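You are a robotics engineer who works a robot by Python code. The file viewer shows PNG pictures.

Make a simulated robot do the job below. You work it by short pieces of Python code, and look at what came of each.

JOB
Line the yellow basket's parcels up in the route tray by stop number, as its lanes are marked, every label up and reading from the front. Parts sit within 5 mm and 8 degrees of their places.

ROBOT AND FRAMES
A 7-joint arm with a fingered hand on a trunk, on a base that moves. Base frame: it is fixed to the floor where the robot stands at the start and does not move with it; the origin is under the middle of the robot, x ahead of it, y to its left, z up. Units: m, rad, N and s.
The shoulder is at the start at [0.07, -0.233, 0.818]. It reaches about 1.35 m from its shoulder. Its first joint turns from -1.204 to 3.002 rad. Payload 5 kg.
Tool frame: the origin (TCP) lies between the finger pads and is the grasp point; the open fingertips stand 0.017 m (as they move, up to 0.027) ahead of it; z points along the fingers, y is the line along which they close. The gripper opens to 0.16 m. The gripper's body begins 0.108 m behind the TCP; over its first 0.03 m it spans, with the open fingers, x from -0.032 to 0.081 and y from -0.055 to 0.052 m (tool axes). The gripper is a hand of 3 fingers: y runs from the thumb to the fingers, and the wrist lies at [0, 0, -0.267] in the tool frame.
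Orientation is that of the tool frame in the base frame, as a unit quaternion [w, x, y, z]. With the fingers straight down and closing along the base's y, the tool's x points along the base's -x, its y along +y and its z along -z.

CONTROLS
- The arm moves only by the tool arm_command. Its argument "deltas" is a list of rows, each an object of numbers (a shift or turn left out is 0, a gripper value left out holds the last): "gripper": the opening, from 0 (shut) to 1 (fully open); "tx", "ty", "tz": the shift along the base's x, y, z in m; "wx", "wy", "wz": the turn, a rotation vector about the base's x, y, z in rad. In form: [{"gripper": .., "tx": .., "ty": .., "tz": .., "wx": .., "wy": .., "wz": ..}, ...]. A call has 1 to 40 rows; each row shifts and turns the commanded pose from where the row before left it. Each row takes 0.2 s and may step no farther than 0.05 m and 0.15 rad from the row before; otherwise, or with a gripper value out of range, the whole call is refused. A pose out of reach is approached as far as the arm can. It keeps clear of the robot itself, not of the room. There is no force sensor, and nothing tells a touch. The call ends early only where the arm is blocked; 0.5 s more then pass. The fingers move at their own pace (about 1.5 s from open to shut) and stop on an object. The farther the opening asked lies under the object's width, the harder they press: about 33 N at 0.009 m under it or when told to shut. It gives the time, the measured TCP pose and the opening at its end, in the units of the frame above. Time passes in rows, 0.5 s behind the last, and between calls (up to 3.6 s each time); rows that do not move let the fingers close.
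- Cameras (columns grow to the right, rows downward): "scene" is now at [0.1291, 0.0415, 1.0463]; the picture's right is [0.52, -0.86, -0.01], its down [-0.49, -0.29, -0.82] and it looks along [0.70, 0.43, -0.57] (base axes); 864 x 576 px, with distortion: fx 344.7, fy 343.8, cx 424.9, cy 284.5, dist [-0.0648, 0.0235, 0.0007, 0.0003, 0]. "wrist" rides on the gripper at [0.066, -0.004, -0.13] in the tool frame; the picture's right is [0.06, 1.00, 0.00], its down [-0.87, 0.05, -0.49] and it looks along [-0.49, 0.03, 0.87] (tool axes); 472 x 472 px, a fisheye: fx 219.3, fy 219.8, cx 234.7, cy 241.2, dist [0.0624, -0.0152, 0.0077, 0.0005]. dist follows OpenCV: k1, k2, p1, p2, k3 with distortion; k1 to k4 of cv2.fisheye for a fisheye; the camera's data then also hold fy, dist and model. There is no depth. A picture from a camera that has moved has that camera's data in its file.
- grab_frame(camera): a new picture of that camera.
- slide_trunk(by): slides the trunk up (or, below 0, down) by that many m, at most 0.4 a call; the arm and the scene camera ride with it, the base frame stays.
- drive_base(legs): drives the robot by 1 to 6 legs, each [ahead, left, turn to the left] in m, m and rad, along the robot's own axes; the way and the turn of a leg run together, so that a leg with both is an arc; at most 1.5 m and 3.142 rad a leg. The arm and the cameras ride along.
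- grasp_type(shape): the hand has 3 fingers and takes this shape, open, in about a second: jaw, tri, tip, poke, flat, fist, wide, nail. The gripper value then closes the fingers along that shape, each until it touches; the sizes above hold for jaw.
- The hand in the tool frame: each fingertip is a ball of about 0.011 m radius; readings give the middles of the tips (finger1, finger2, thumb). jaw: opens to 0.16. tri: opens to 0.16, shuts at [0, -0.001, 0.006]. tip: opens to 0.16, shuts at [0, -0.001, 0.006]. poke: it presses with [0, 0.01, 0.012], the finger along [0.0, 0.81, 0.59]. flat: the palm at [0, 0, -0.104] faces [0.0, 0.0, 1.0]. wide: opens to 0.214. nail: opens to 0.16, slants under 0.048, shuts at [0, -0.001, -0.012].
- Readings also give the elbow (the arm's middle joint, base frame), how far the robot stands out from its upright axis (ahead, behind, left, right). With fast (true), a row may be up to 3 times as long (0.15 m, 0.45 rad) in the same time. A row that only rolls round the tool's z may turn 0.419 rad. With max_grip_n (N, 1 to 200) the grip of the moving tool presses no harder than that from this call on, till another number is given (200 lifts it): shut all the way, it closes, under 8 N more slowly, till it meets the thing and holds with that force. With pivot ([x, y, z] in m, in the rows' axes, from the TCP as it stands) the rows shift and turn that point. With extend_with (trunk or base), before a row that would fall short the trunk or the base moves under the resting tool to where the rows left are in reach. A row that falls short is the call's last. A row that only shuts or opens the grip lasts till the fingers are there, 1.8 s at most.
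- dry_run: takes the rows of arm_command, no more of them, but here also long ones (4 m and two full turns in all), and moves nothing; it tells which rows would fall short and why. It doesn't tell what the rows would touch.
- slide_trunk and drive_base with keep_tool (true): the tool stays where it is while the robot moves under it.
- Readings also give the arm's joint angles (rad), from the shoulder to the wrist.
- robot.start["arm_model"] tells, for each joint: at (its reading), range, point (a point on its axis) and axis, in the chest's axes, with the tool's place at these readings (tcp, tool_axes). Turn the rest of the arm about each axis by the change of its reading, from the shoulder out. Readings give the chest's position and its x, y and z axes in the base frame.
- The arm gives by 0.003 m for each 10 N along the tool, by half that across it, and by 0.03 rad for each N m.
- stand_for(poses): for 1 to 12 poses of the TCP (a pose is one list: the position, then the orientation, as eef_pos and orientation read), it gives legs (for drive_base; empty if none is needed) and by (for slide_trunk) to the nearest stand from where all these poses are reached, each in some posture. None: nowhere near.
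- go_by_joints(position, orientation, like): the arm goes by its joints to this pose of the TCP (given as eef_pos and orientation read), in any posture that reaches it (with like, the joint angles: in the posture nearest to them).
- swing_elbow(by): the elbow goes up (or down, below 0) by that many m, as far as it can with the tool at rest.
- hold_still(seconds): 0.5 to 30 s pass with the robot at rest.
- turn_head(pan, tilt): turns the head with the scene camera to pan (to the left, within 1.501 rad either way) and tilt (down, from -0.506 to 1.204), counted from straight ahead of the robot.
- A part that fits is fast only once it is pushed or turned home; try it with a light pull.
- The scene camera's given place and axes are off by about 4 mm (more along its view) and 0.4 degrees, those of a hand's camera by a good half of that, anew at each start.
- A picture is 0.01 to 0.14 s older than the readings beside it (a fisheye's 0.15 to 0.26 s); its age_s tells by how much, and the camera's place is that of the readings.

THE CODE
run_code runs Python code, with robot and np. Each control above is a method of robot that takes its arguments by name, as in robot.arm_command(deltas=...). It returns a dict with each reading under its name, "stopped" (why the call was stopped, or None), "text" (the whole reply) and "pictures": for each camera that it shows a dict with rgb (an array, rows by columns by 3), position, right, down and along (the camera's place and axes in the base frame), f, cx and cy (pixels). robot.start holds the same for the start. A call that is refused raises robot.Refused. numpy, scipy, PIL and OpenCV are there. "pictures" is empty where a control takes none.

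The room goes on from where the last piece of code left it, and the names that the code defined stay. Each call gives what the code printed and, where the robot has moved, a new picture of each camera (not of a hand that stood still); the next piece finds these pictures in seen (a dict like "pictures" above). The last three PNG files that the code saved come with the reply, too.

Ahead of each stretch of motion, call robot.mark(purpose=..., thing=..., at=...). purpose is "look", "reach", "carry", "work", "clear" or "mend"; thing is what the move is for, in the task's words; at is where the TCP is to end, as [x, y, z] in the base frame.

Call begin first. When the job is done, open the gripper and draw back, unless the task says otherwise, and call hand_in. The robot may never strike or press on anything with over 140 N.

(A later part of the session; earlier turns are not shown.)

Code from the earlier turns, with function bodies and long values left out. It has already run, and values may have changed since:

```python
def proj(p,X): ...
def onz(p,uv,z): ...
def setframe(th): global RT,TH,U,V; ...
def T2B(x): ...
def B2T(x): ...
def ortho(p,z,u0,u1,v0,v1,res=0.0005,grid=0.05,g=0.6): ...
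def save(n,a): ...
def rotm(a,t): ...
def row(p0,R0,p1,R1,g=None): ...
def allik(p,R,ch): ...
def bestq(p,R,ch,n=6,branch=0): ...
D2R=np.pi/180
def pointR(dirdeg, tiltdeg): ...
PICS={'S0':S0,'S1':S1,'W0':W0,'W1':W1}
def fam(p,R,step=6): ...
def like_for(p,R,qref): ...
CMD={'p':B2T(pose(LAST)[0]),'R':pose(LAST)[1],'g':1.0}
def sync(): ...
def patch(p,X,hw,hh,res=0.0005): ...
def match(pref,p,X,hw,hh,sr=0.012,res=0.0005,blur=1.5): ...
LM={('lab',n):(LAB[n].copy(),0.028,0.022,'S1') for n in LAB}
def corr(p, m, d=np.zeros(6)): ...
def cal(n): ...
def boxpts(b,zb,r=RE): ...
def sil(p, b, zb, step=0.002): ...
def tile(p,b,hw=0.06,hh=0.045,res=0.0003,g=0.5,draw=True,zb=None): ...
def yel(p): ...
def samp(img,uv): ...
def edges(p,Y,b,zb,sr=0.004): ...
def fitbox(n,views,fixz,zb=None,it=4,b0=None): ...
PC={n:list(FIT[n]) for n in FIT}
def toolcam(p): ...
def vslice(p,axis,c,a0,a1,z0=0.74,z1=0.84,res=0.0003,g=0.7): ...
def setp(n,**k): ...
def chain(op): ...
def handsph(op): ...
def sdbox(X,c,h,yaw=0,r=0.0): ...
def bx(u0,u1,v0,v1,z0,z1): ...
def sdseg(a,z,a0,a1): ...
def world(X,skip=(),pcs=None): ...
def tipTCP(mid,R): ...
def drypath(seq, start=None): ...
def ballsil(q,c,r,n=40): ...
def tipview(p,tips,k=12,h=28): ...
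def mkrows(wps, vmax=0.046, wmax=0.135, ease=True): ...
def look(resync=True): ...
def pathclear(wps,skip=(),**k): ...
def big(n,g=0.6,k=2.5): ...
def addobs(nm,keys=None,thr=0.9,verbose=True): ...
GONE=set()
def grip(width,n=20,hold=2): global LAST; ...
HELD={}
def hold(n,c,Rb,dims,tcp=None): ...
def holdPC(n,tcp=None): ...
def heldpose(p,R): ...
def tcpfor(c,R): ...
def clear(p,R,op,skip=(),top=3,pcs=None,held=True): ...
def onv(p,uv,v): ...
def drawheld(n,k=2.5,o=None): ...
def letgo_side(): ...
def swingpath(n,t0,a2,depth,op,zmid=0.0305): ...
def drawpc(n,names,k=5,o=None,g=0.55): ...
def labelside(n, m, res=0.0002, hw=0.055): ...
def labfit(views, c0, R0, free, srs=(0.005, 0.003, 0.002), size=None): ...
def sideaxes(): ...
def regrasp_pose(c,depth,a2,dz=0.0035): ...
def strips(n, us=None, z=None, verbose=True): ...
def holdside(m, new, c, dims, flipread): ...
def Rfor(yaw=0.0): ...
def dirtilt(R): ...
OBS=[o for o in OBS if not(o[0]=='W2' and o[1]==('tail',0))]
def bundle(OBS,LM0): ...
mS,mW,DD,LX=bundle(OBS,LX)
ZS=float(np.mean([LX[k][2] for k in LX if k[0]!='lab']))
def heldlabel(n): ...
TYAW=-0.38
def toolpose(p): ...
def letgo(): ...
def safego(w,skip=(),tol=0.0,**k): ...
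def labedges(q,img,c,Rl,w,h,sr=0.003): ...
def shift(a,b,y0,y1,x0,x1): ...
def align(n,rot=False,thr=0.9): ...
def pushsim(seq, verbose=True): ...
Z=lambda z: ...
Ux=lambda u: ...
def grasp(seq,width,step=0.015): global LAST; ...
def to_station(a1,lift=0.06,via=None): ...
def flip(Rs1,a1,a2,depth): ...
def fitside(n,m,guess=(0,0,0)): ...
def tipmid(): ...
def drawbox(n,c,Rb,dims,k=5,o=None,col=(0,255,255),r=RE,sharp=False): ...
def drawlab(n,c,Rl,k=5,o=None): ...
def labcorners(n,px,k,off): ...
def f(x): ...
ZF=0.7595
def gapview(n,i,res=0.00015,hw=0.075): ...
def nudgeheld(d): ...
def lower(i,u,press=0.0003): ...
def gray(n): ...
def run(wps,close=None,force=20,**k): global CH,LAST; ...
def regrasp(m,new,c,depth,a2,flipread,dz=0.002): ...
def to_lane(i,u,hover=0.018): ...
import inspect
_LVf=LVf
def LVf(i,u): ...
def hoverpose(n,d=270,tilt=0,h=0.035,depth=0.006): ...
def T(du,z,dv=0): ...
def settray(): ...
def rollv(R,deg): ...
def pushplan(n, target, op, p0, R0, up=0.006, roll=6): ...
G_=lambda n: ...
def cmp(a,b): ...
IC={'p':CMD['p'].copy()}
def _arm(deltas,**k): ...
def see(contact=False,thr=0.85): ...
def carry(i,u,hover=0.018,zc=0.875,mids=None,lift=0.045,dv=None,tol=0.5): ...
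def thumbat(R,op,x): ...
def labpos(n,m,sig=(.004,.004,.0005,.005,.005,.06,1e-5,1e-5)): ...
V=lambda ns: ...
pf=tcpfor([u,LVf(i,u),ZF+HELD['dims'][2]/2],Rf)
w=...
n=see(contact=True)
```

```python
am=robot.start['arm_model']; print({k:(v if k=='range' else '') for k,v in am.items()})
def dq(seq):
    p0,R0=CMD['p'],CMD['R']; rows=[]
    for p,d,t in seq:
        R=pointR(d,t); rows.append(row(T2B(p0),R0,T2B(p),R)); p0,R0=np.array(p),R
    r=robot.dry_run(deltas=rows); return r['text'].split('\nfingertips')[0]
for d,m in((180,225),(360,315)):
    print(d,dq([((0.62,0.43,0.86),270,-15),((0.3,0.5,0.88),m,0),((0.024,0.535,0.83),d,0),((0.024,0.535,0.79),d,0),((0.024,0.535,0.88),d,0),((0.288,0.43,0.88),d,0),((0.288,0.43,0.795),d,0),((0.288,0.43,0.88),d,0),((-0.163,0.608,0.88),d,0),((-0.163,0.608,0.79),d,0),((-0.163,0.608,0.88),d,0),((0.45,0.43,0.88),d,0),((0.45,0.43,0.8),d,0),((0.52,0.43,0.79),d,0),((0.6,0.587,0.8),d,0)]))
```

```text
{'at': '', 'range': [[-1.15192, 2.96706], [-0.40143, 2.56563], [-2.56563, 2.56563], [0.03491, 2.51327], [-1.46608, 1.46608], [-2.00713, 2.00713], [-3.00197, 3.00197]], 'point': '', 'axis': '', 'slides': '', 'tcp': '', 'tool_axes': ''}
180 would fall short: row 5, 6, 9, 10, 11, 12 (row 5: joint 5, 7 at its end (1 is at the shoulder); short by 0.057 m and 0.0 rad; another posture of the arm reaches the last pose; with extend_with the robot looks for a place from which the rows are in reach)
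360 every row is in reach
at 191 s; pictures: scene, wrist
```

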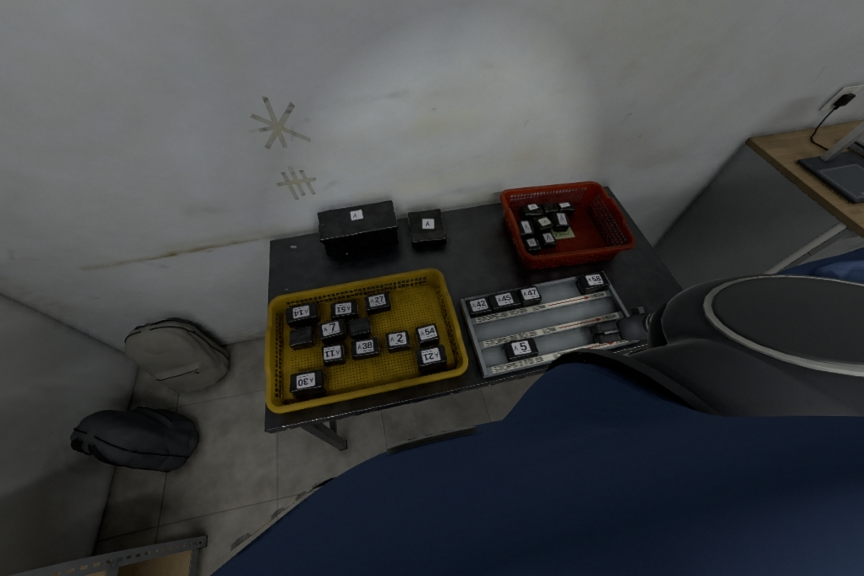

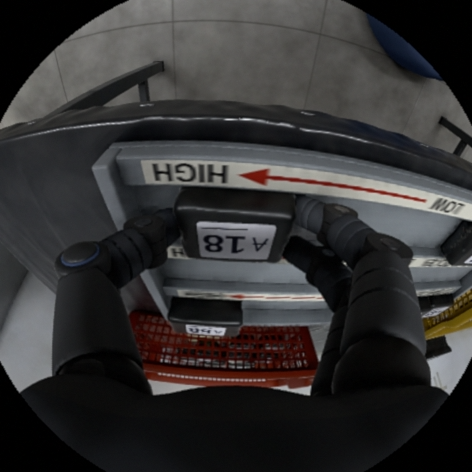

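```python
OB=np.array([0.0002,0.0002,0.0006])
L=HELD['dims'][0]; R0=CMD['R']
robot.mark(purpose='clear',thing='parcel 18',at=T2B(CMD['p']+Z(0.04)).round(3).tolist())
grip(L+0.007); letgo(); setp(18,u=0.6495,v=0.4265,L=0.0722)
p0=CMD['p'].copy(); pg,Rp=hoverpose(2,360); off=IC['p']+OB-CMD['p']   # what the basket's offset differs by
w=[(p0+[0,0.002,0.035],R0,None,0.025),(p0+[-0.06,0.01,0.075],pointR(275,-15),None),(pg-off+[0.05,-0.005,0.082],pointR(352,0),0.068),(pg-off+Z(0.055),Rp,0.068),(pg-off+Z(0.032),Rp,None,0.025)]
robot.mark(purpose='reach',thing='parcel 2',at=T2B(pg).round(3).tolist())
safego(w,tol=1.5); CMD['p']=CMD['p']+off; n=see(thr=0.88)
save('a.png',drawpc(n,[2,54,38,27,'U2'],k=3.5)); save('c.png',ortho(cal(n),PC[2][5],-0.05,0.10,0.48,0.60,res=0.00015,grid=0.01,g=0.5))
```

```text
t 191.9 grip 0.0786 tips [[0.0155, 0.0513, 0.0061], [-0.0145, 0.0495, 0.0075], [-0.0003, -0.0513, 0.0045]] 
clear ([(3.3, 18, 'f10', 0), (4.0, 'div1', 'f10', 0), (9.4, 'endR', 'th0', 0), (12.5, 'trayfloor', 'f10', 0)], 19)
t 196.5 rows 19 at [0.0245 0.5365 0.8246] err mm [ 0.8  0.9 -0.9] deg [0.2 0.1 0.2] grip 0.0682 q [ 1.18  0.63 -1.87  2.   -1.21 -0.51 -0.  ] elbow [0.42 0.6  1.33] 
W55 tcp by camera [0.0244 0.536  0.825 ] off mm [0.7 0.7 2.4] deg [0.1  0.15 0.12]
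W55  ('lab', 7) 0.95 [-3.1  1.8]; ('lab', 11) 0.96 [-2.1  1.4]; ('lab', 38) 0.96 [-2.2  1.3]; ('lab', 2) 0.96 [-1.7  1.3]; ('lab', 54) 0.95 [-1.  1.];
aligned by mm [ 1.1 -1.1 -0.9] with 5 marks, rms px 0.14
   aligned - summed rows mm [ 2.1 -0.2  2.1]  reading - summed rows [1.  1.4 2.7]  aligned - aim [ 1.9 -0.4  1.5]
at 197 s; pictures: scene, wrist, a.png, c.png
```

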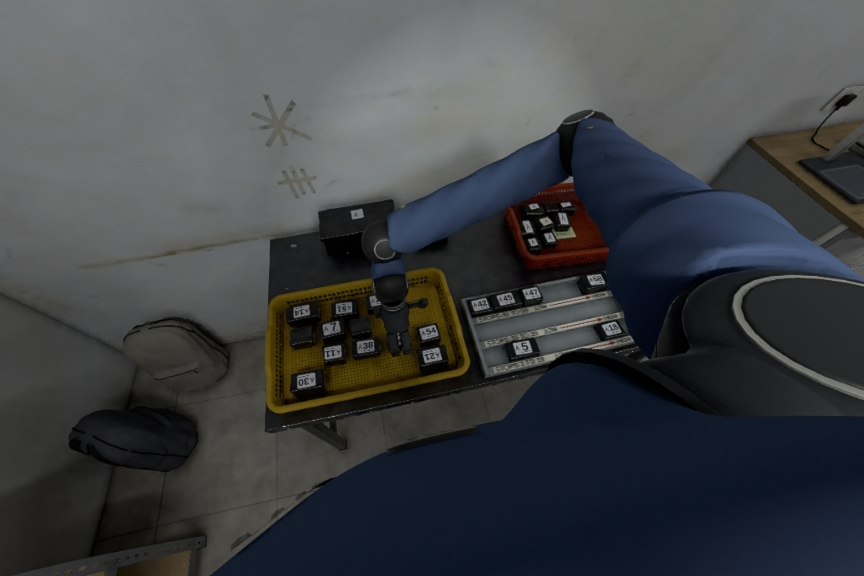

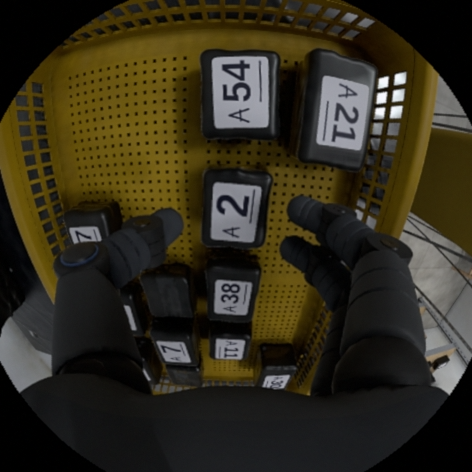

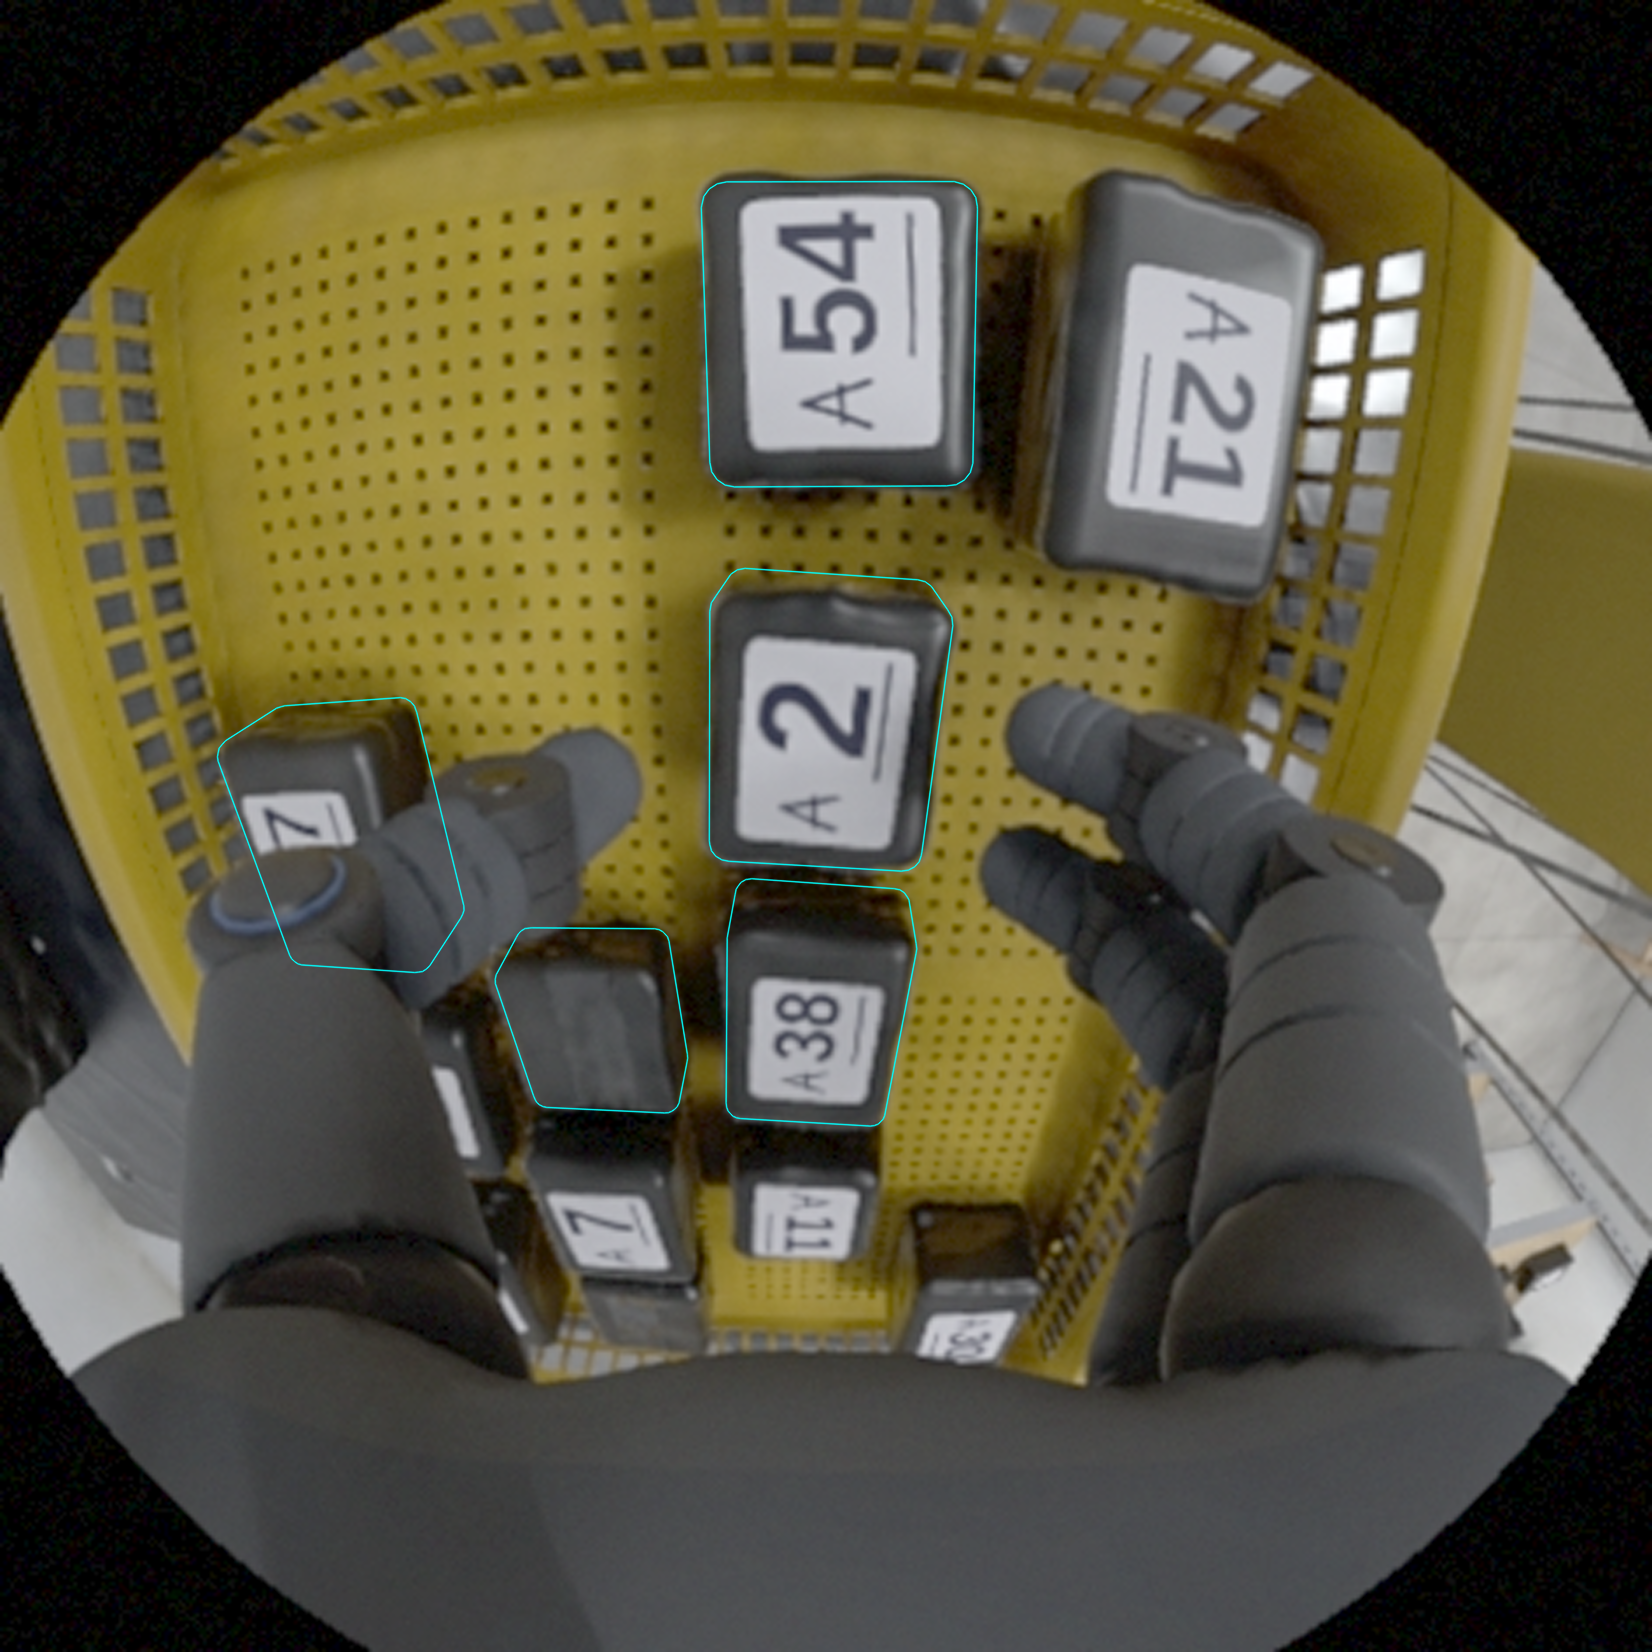

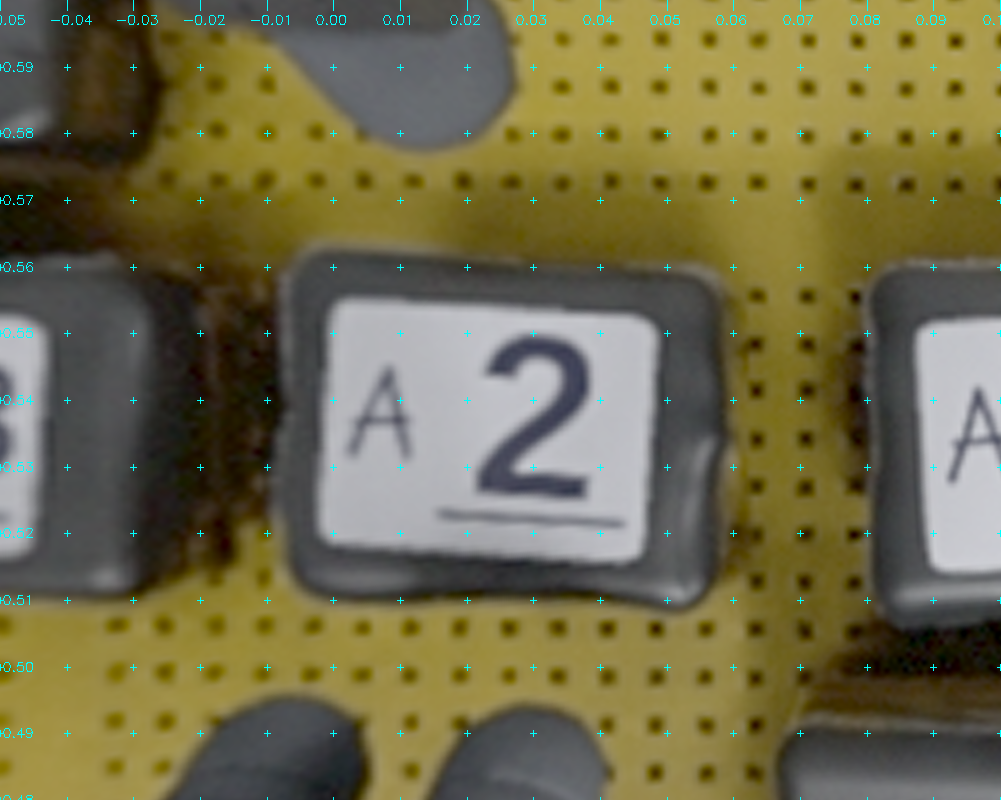

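```python
setp(2,u=0.0242,v=0.5355,yaw=-2.0); pg,Rp=hoverpose(2,360,depth=0.007); print(clear(pg,Rp,0.064,top=3))
robot.mark(purpose='reach',thing='parcel 2',at=T2B(pg).round(3).tolist())
r=run([(pg+Z(0.015),Rp,0.062,0.02),(pg,Rp,None,0.009)],close=0.042)
n=see(thr=0.88); lp=labpos(n,2); holdPC(2)
save('a.png',drawheld(n,3.5)); save('c.png',ortho(cal(n),0.7907,-0.05,0.10,0.48,0.60,res=0.00015,grid=0.01,g=0.5))
```

```text
[(5.3, 2, 'f20'), (17.2, 21, 'f10'), (19.1, 'bfloor', 'th0')]
t 198.6 rows 6 at [0.0233 0.5374 0.7888] grip 0.0492 tips [[15.1, 35.5, 5.5], [-15.1, 34.7, 6.4], [0.4, -36.2, 3.1]] q [ 1.13  0.62 -1.88  1.94 -1.16 -0.53 -0.06] 
W56 tcp by camera [0.0227 0.5349 0.7892] off mm [-1.5 -0.6 -0.3] deg [-0.29  0.17 -0.25]
W56  ('lab', 7) 0.93 [-4.   0.4]; ('lab', 11) 0.94 [-3.2 -0.1]; ('lab', 38) 0.94 [-3.  -0.3]; ('lab', 2) 0.94 [-2.8  0.8]; ('lab', 54) 0.94 [-1.5 -0.5];
aligned by mm [ 1.7  0.3 -1. ] with 5 marks, rms px 0.61
   aligned - summed rows mm [ 2.3 -0.5  0.8]  reading - summed rows [1.1 1.7 1.4]  aligned - aim [ 0.2 -0.4 -1.4]
2 label [0.0232 0.5366 0.7916] turn [ 0. -0. -3.] [[12, 12, 12, 12]]
held 2 centre in tool mm [-0.2 -0.4 16.3] dims [0.067  0.053  0.0377]
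at 199 s; pictures: scene, wrist, a.png, c.png
```

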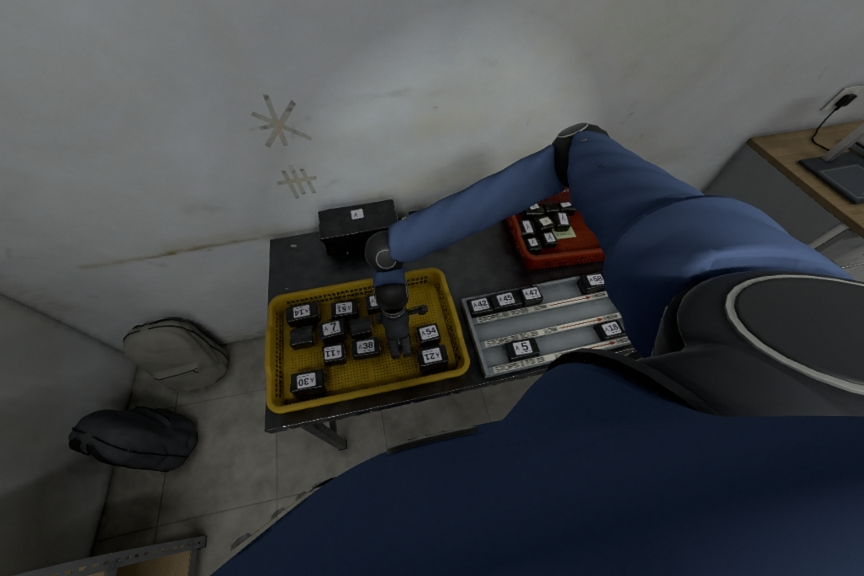

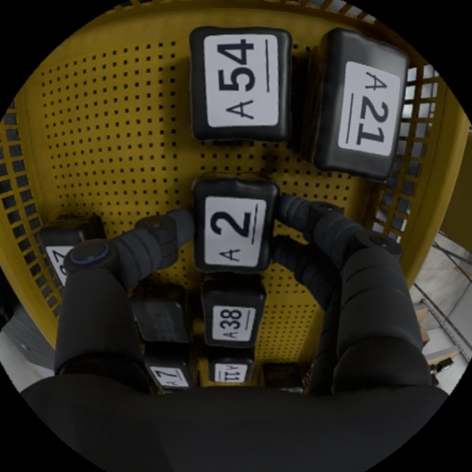

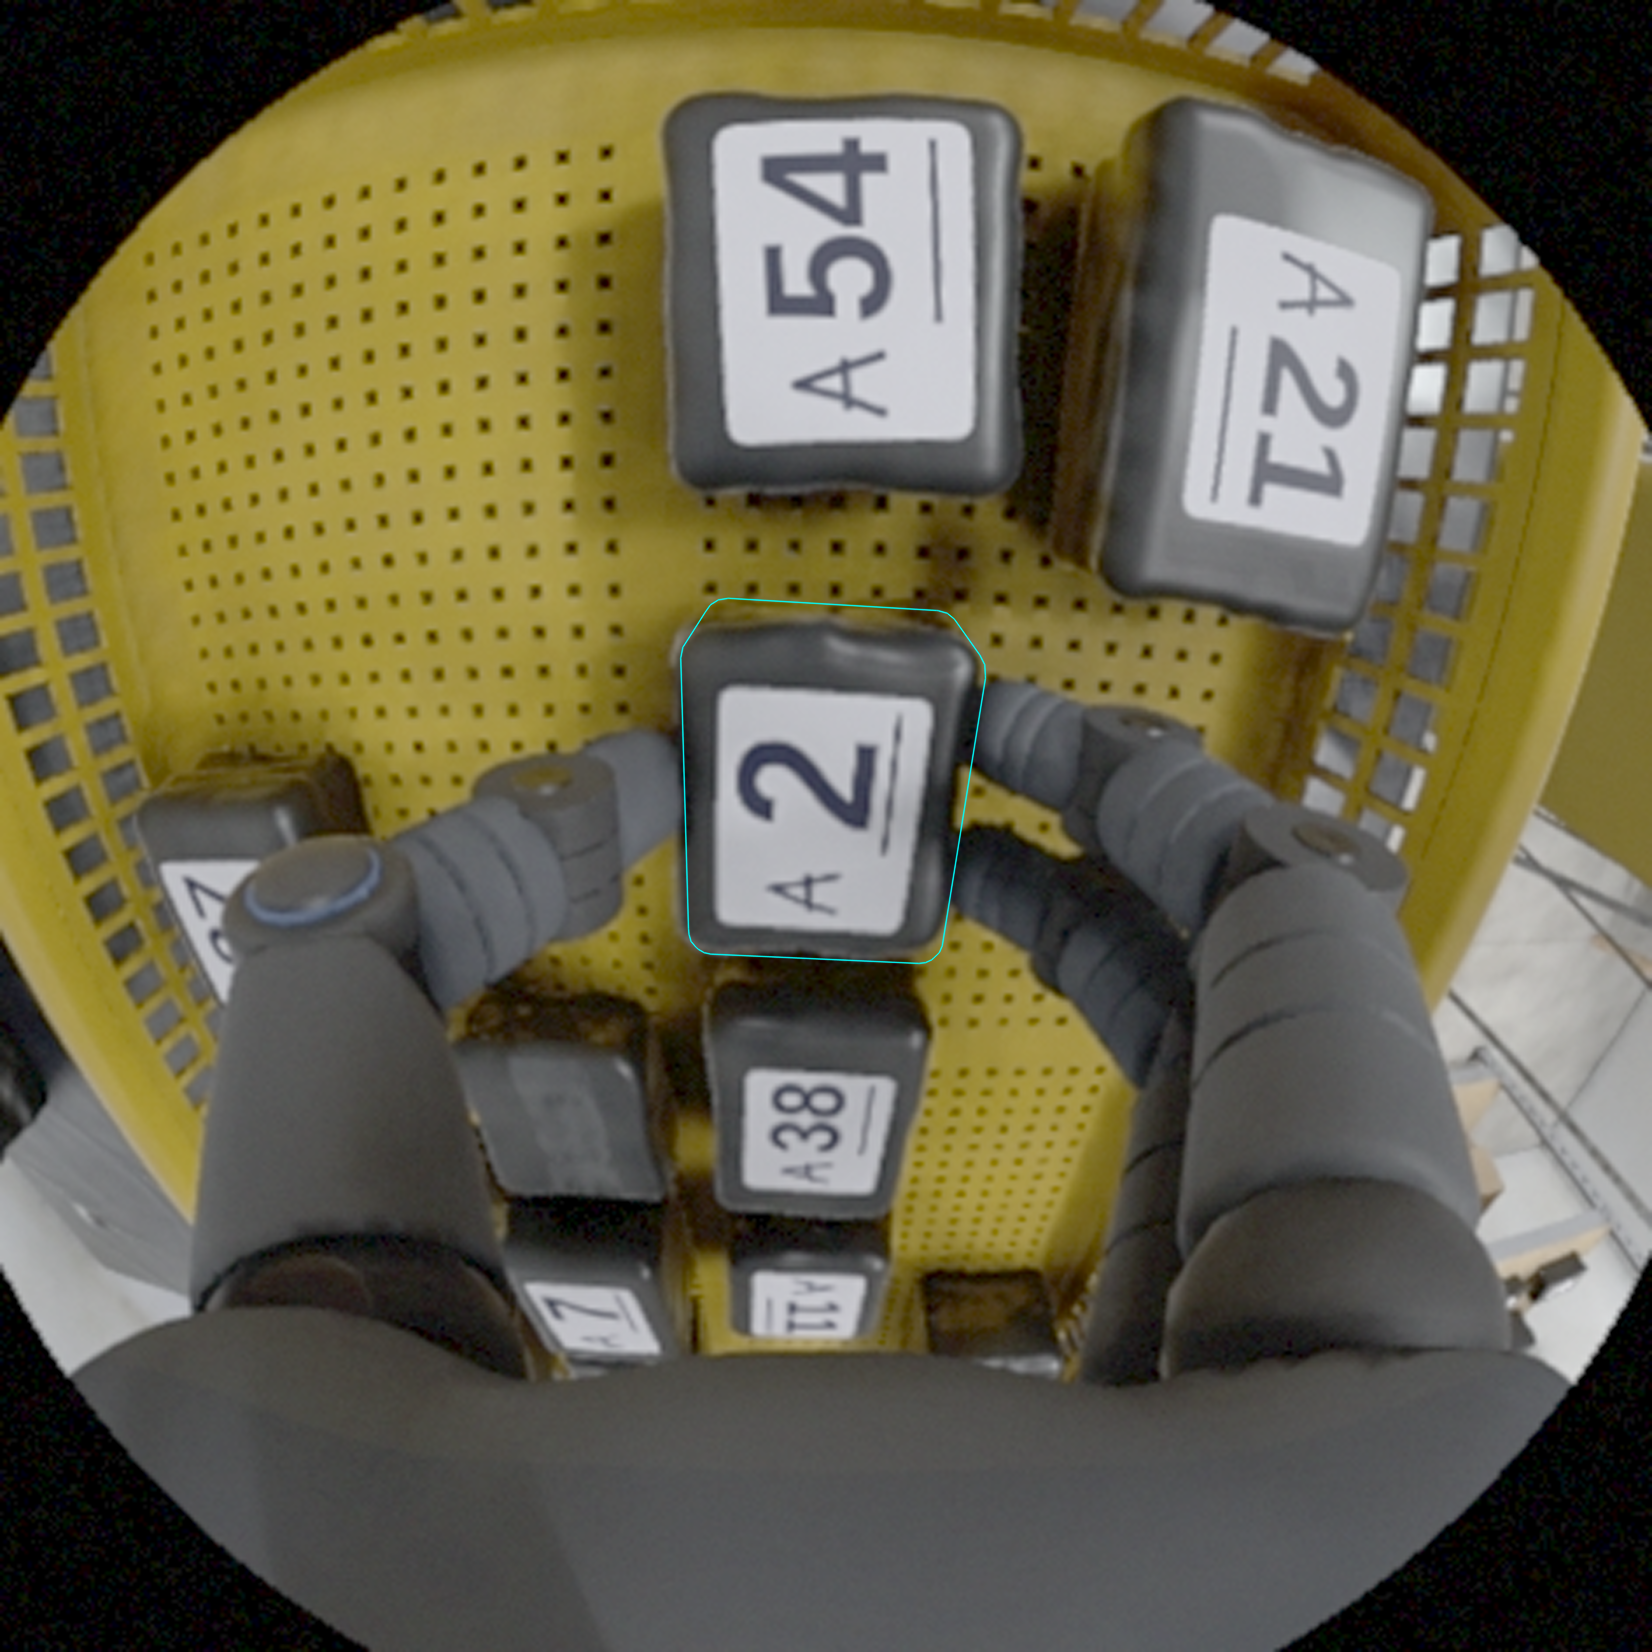

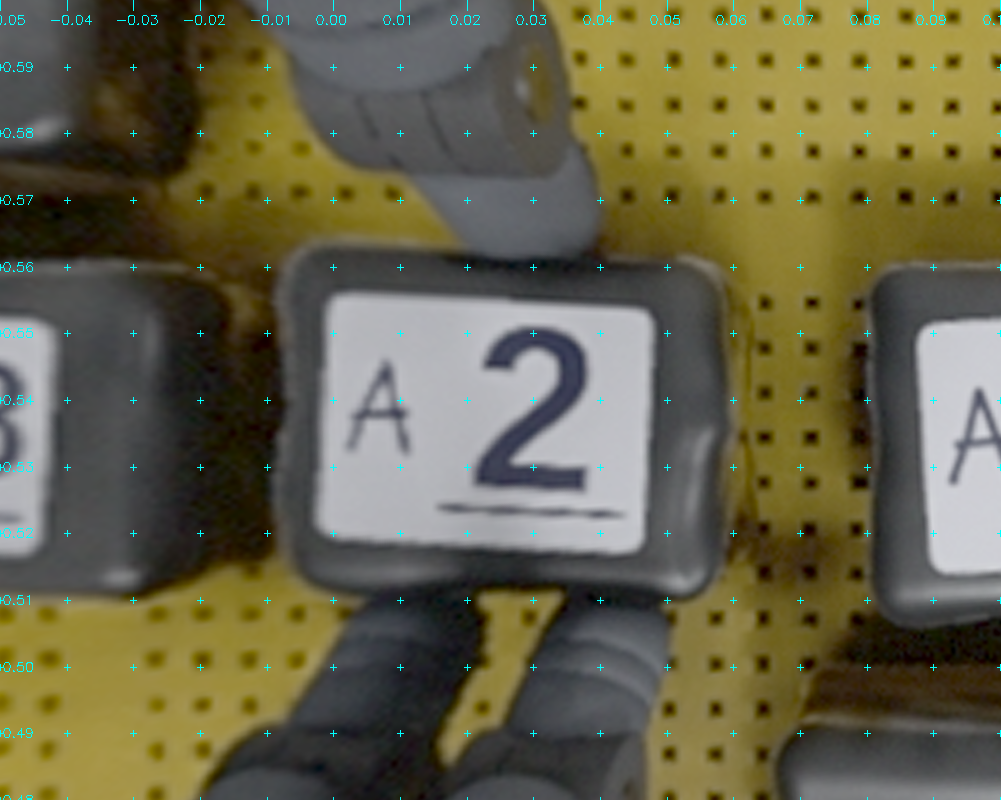

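```python
GONE.add(('lab',2)); nudgeheld([0.0004,0.0009,0]); HELD['R']=(RT.T@CMD['R']).T@rotm([0,0,1],-1.7*D2R)
def posefor(c,Rb): R=RT@Rb@HELD['R'].T; return tcpfor(c,R),R
def edgepose(i,ue,ze,roll,side=1):
    # bottom edge of the held parcel (side +1 right, -1 left) at u=ue, ze over the floor; roll>0 dips the right end
    Rb=rotm([0,1,0],roll*D2R)@rotm([0,0,1],TYAW*D2R); L,D,H=HELD['dims']
    c=np.array([ue,0,ZF+ze])-Rb@np.array([side*L/2,0,-H/2]); c[1]=LVf(i,c[0]); return posefor(c,Rb)
ph,Rh=edgepose(0,0.315,0.030,10); p0=CMD['p'].copy(); R0=CMD['R']; print(ph,dirtilt(Rh))
w=[(p0+Z(0.045),R0,None,0.028),(p0+[0.035,-0.012,0.09],pointR(358.5,-2),None),(ph+[-0.02,0.008,0.055],pointR(359.5,-9),None),(ph+Z(0.022),Rh,None,0.03),(ph,Rh,None,0.015)]
robot.mark(purpose='carry',thing='parcel 2',at=T2B(edgepose(0,0.3225,0,0)[0]).round(3).tolist())
safego(w); n=see(); heldlabel(n); labpos(n,5)
save('a.png',drawpc(n,[5,42],k=3.5,o=drawheld(n,3.5))); save('b.png',gapview(n,0,hw=0.11))
```

```text
[0.288  0.4277 0.83  ] (np.float64(359.2), np.float64(-10.1))
clear ([(7.5, 5, 'held', 12), (11.2, 'bfloor', 'held', 0), (14.2, 'table', 'held', 0), (16.2, 'endL', 'held', 12)], 13)
t 201.6 rows 13 at [0.2879 0.4278 0.8318] err mm [-0.   0.1  1.8] deg [ 0.1 -0.4 -0.1] grip 0.0493 q [ 1.01  1.31 -1.9   2.24 -0.73 -0.52 -0.71] elbow [0.71 0.36 1.41] 
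W57 tcp by camera [0.2865 0.4269 0.8314] off mm [-1.5 -0.8  1.4] deg [ 0.15 -0.37 -0.08]
W57  ('lab', 38) 0.86 [ 7.4 -1.3]; ('lab', 54) 0.96 [ 2.7 -1.4]; ('L', 2) 0.87 [-1.4 -1.6];
aligned by mm [1.4 0.2 1.7] with 3 marks, rms px 0.5
   aligned - summed rows mm [ 2.3 -1.1  3.9]  reading - summed rows [ 2.3 -0.4  2.6]  aligned - aim [-0.  -0.6  3.1]
label at [0.2875 0.4283 0.837 ] off model mm [0.4 0.1 3.1] turn deg [-0.2  9.4 -1.5] [[12, 12, 12, 12]]
5 label [0.3641 0.4302 0.7889] turn [ 0.  -0.  -3.2] [[12, 12, 12, 12]]
held centre [0.2853 0.4284 0.817 ] off lane middle mm -0.5 bottom over divider mm 25.6
at 202 s; pictures: scene, wrist, a.png, b.png
```

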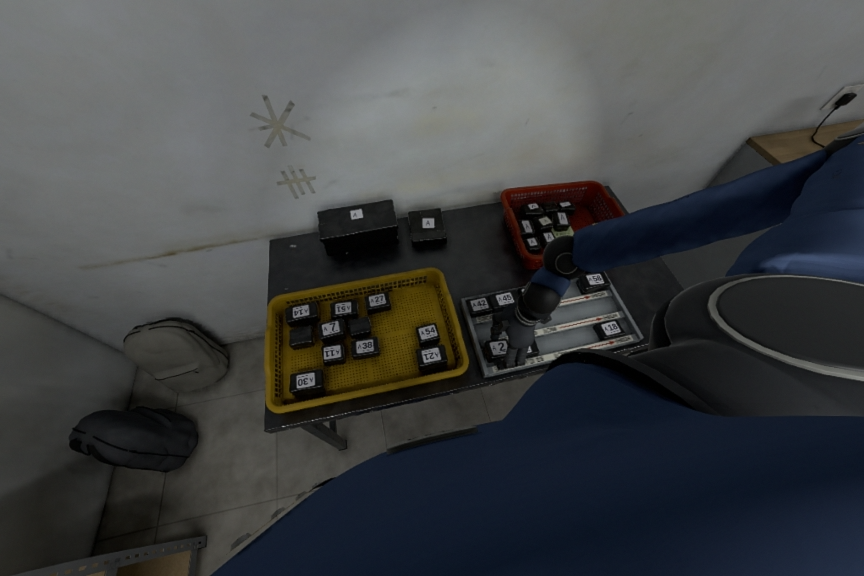

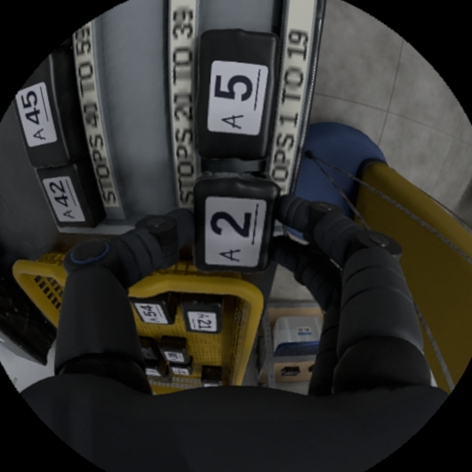

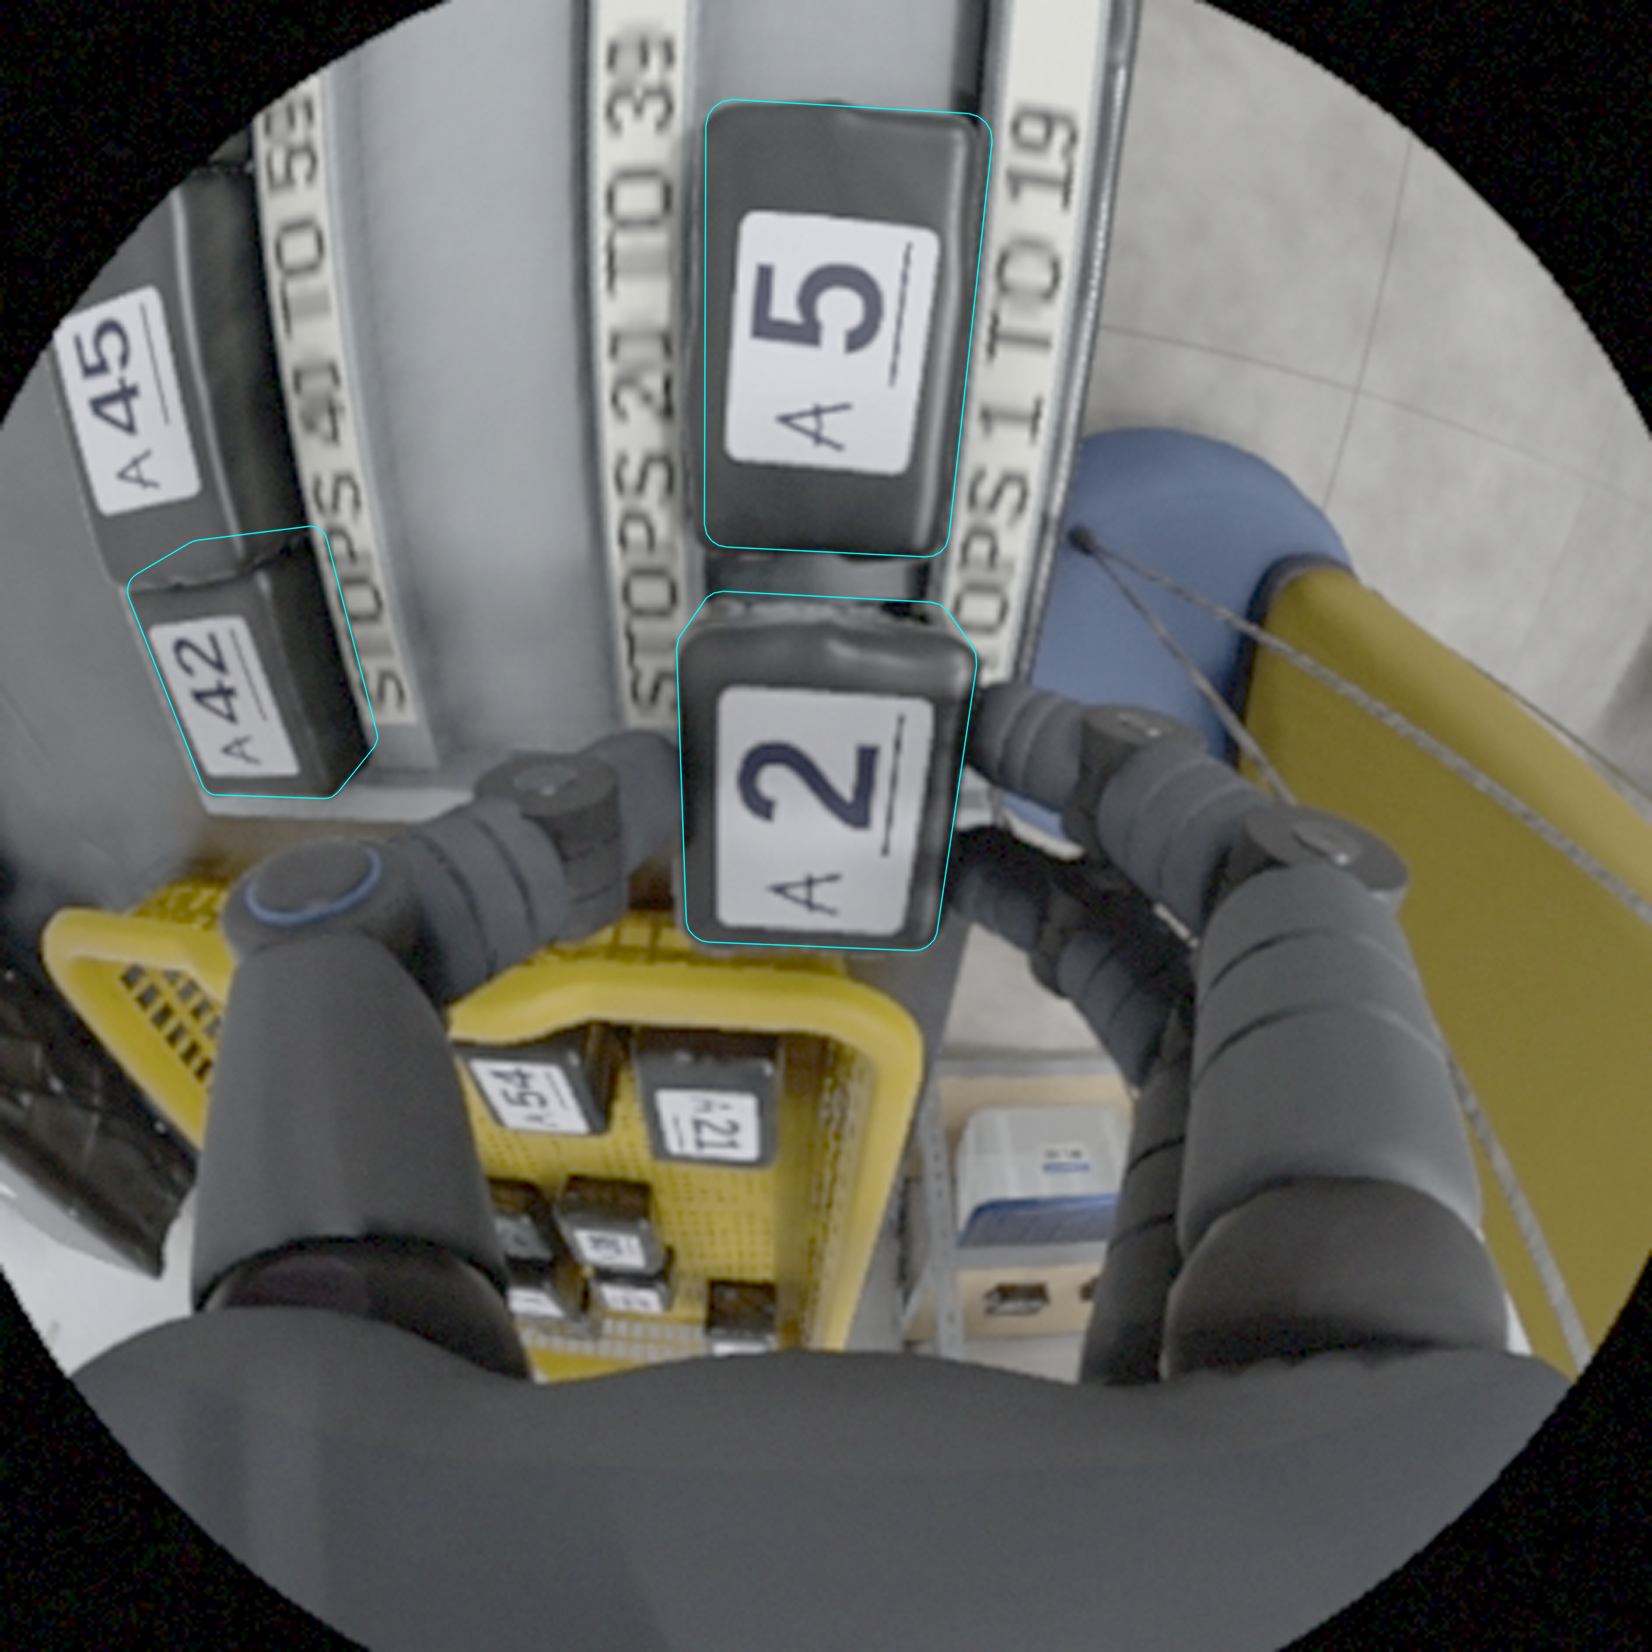

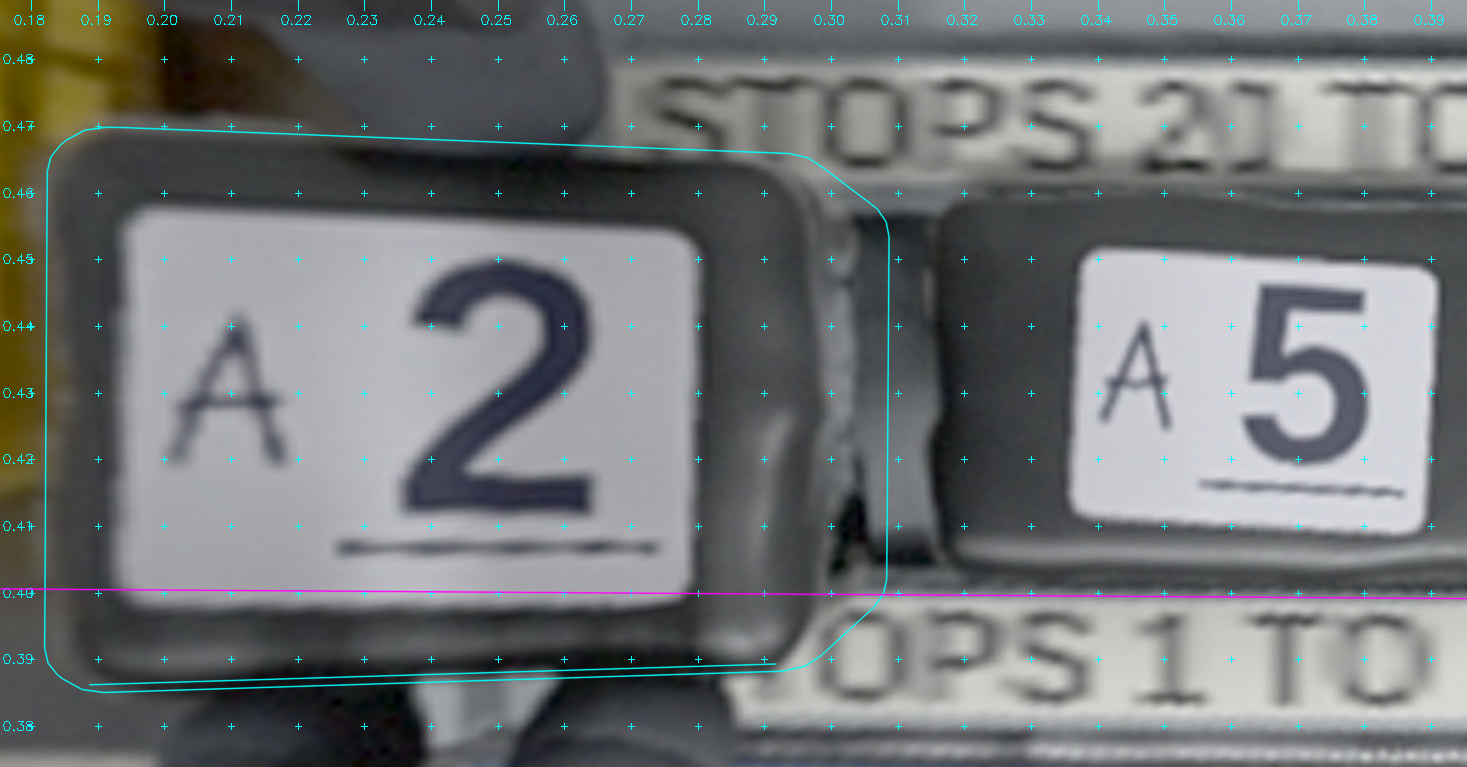

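```python
print({k:v.round(4).tolist() for k,v in LX.items() if k[0]!='lab'})
def addmark(k,X,hw,hh,ref):
    X=np.array(X,float); LX[k]=X; LM[k]=(B2T(onz(PICS[ref],proj(cal(ref),T2B(X)),X[2])[0]),hw,hh,ref)
SV=lambda i,u:_LVf(i,u)-0.0393-(0.0005 if i==0 else 0)
for u in(0.295,0.325,0.355,0.385,0.412):
    addmark(('s0',u),[u,SV(0,u),ZS],0.015,0.0095,'W35')
    addmark(('s1',u),[u,SV(1,u)+0.001,ZS],0.015,0.0085,'W38' if u<0.34 else 'W43')
    addmark(('s2',u),[u,SV(2,u),ZS],0.015,0.0095,'W39' if u<0.34 else 'W44')
addmark(('s0',0.68),[0.68,SV(0,0.68),ZS],0.03,0.0095,'W53'); addmark(('s0',0.64),[0.64,SV(0,0.64),ZS],0.015,0.0095,'W53')
def realign(n,thr=0.8,keys=None):
    OBS[:]=[o for o in OBS if o[0]!=n]; DD.pop(n,None); addobs(n,thr=thr,keys=keys); align(n)
TK=[k for k in LX if k[0]!='lab']
realign('W57',keys=TK); print((CMD['p']-IC['p']).round(4)); labpos('W57',5); save('b.png',gapview('W57',0,hw=0.11))
```

```text
{('L', 0): [0.2761, 0.3861, 0.7725], ('LOW', 0): [0.4757, 0.3898, 0.7726], ('arrow', 0): [0.6437, 0.3894, 0.7725], ('R', 0): [0.7006, 0.3842, 0.7725], ('L', 1): [0.2797, 0.4705, 0.7725], ('LOW', 1): [0.4762, 0.4702, 0.7725], ('arrow', 1): [0.6437, 0.4697, 0.7725], ('R', 1): [0.6989, 0.4695, 0.7725], ('L', 2): [0.2797, 0.5504, 0.7726], ('LOW', 2): [0.4759, 0.5501, 0.7725], ('arrow', 2): [0.6443, 0.5498, 0.7725], ('R', 2): [0.6991, 0.5497, 0.7725], ('tail', 1): [0.5095, 0.469, 0.7725], ('tail', 2): [0.5095, 0.5473, 0.7725]}
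W57  ('L', 2) 0.87 [-1.4 -1.6]; ('s1', 0.295) 0.81 [-1.4 -0. ]; ('s2', 0.295) 0.86 [-1.7 -1.2]; ('s0', 0.325) 0.87 [-1.8  0.6]; ('s1', 0.325) 0.91 [-1.7 -0.4]; ('s2', 0.325) 0.86 [-1.6 -1.3]; ('s0', 0.355) 0.85 [-2.9  0.4]; ('s1', 0.355) 0.98 [-2.6 -0.5]; ('s2', 0.355) 0.82 [-2.9 -1.3]; ('s0', 0.385) 0.90 [-3.2  0.5]; ('s1', 0.385) 0.98 [-3.  -0.5]; ('s2', 0.385) 0.89 [-3.2 -1.3]; ('s0', 0.412) 0.93 [-4.   0.4]; ('s1', 0.412) 0.97 [-3.3 -0.5];
aligned by mm [ 2.8 -0.1  2.1] with 14 marks, rms px 0.33
[ 0.0036 -0.0014  0.0043]
5 label [0.3655 0.4299 0.7892] turn [ 0.  -0.  -3.1] [[12, 12, 12, 12]]
held centre [0.2867 0.4281 0.8174] off lane middle mm -0.9 bottom over divider mm 26.0
at 202 s; pictures: b.png
```

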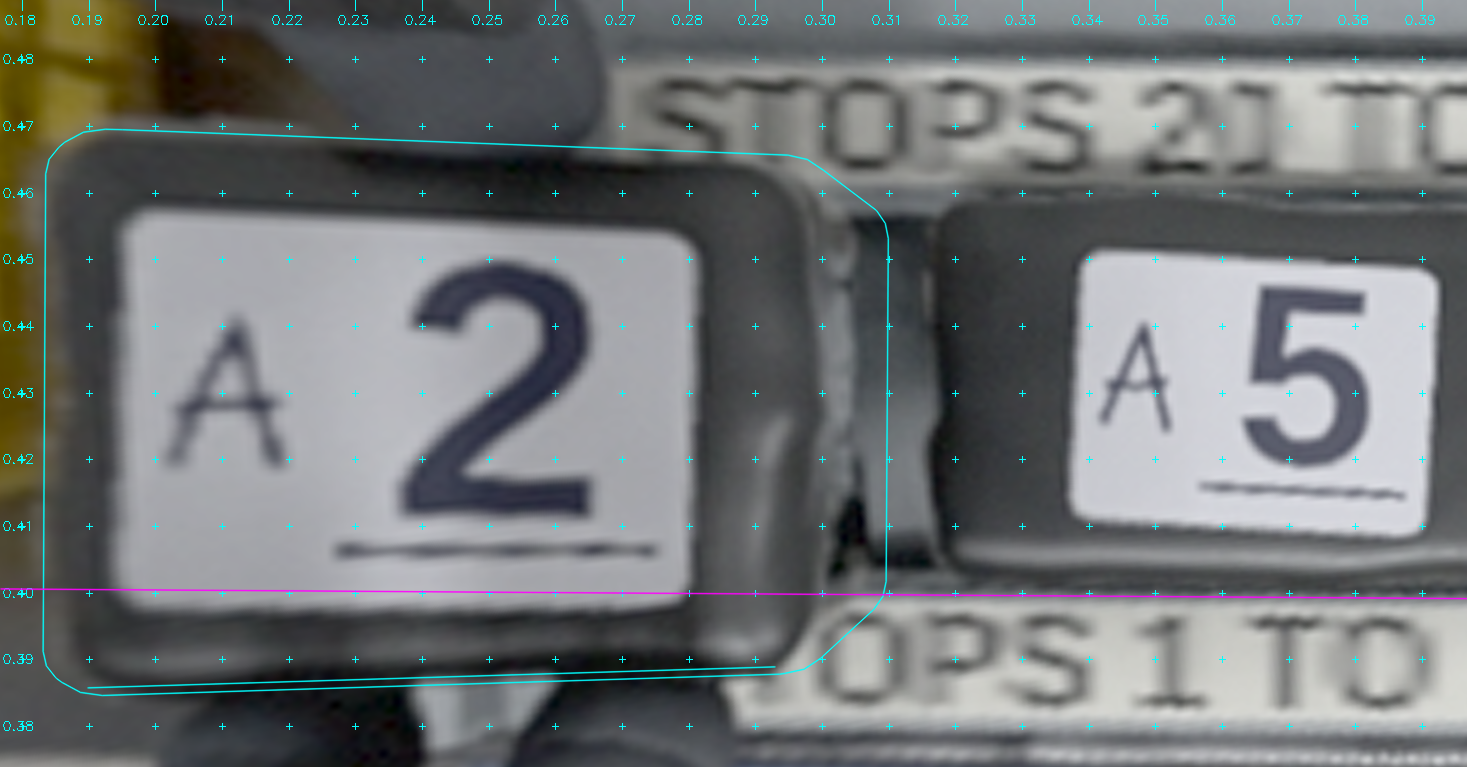

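```python
dv=np.array([0,0.0008,0])
def E(ue,ze,roll,step): p,R=edgepose(0,ue,ze,roll); return (p+dv,R,None,step)
w=[E(0.3155,0.018,10,0.008),E(0.3240,0.0175,10,0.005),E(0.3230,0.0155,0,0.01),E(0.3230,0.0,0,0.006)]
print(pathclear(w,ease=False,skip=(5,)))
run(w); PC[5][0]+=0.0047; n=see(contact=True,thr=0.8); heldlabel(n); labpos(n,5)
save('a.png',drawpc(n,[5],k=3.5,o=drawheld(n,3.5))); save('b.png',ortho(cal(n),0.793,0.23,0.44,0.37,0.49,res=0.00015,grid=0.01,g=0.55))
```

```text
([(-0.0, 'trayfloor', 'held', 8), (0.7, 'div2', 'held', 6), (2.5, 'endL', 'held', 5), (3.9, 'div1', 'held', 6)], 9)
t 203.9 rows 9 at [0.2868 0.4302 0.794 ] grip 0.0492 tips [[15.1, 35.5, 5.5], [-15.1, 34.7, 6.4], [0.4, -36.2, 3.1]] q [ 1.03  1.16 -1.95  2.19 -0.89 -0.65 -0.52] 
W58 tcp by camera [0.2852 0.4275 0.7948] off mm [-4.1 -0.9  0.1] deg [-0.24  0.23 -0.09]
W58  ('L', 2) 0.84 [-4.   0.4]; ('s2', 0.295) 0.88 [-3.7  0.6]; ('s0', 0.325) 0.94 [-3.2 -1.9]; ('s1', 0.325) 0.80 [-3.3 -0.6]; ('s2', 0.325) 0.91 [-3.   0.6]; ('s0', 0.355) 0.93 [-3.2 -2. ]; ('s1', 0.355) 0.90 [-2.8 -0.7]; ('s0', 0.385) 0.98 [-3. -2.]; ('s1', 0.385) 0.89 [-2.5 -0.7]; ('s2', 0.385) 0.92 [-2.9  0.6]; ('s0', 0.412) 0.97 [-2.9 -2.1]; ('s1', 0.412) 0.96 [-2.3 -0.6];
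aligned by mm [ 3.1  1.2 -2.1] with 12 marks, rms px 0.33
   aligned - summed rows mm [ 2.5 -1.2  2.4]  reading - summed rows [1.1 0.3 3.6]  aligned - aim [-1.1  0.2 -1.9]
label at [0.2872 0.43   0.797 ] off model mm [ 1.8  1.2 -0.3] turn deg [-0.2 -0.2 -1.9] [[12, 12, 12, 12]]
5 label [0.3697 0.4296 0.7891] turn [-0.   0.  -3.3] [[12, 12, 12, 12]]
at 204 s; pictures: scene, wrist, a.png, b.png
```

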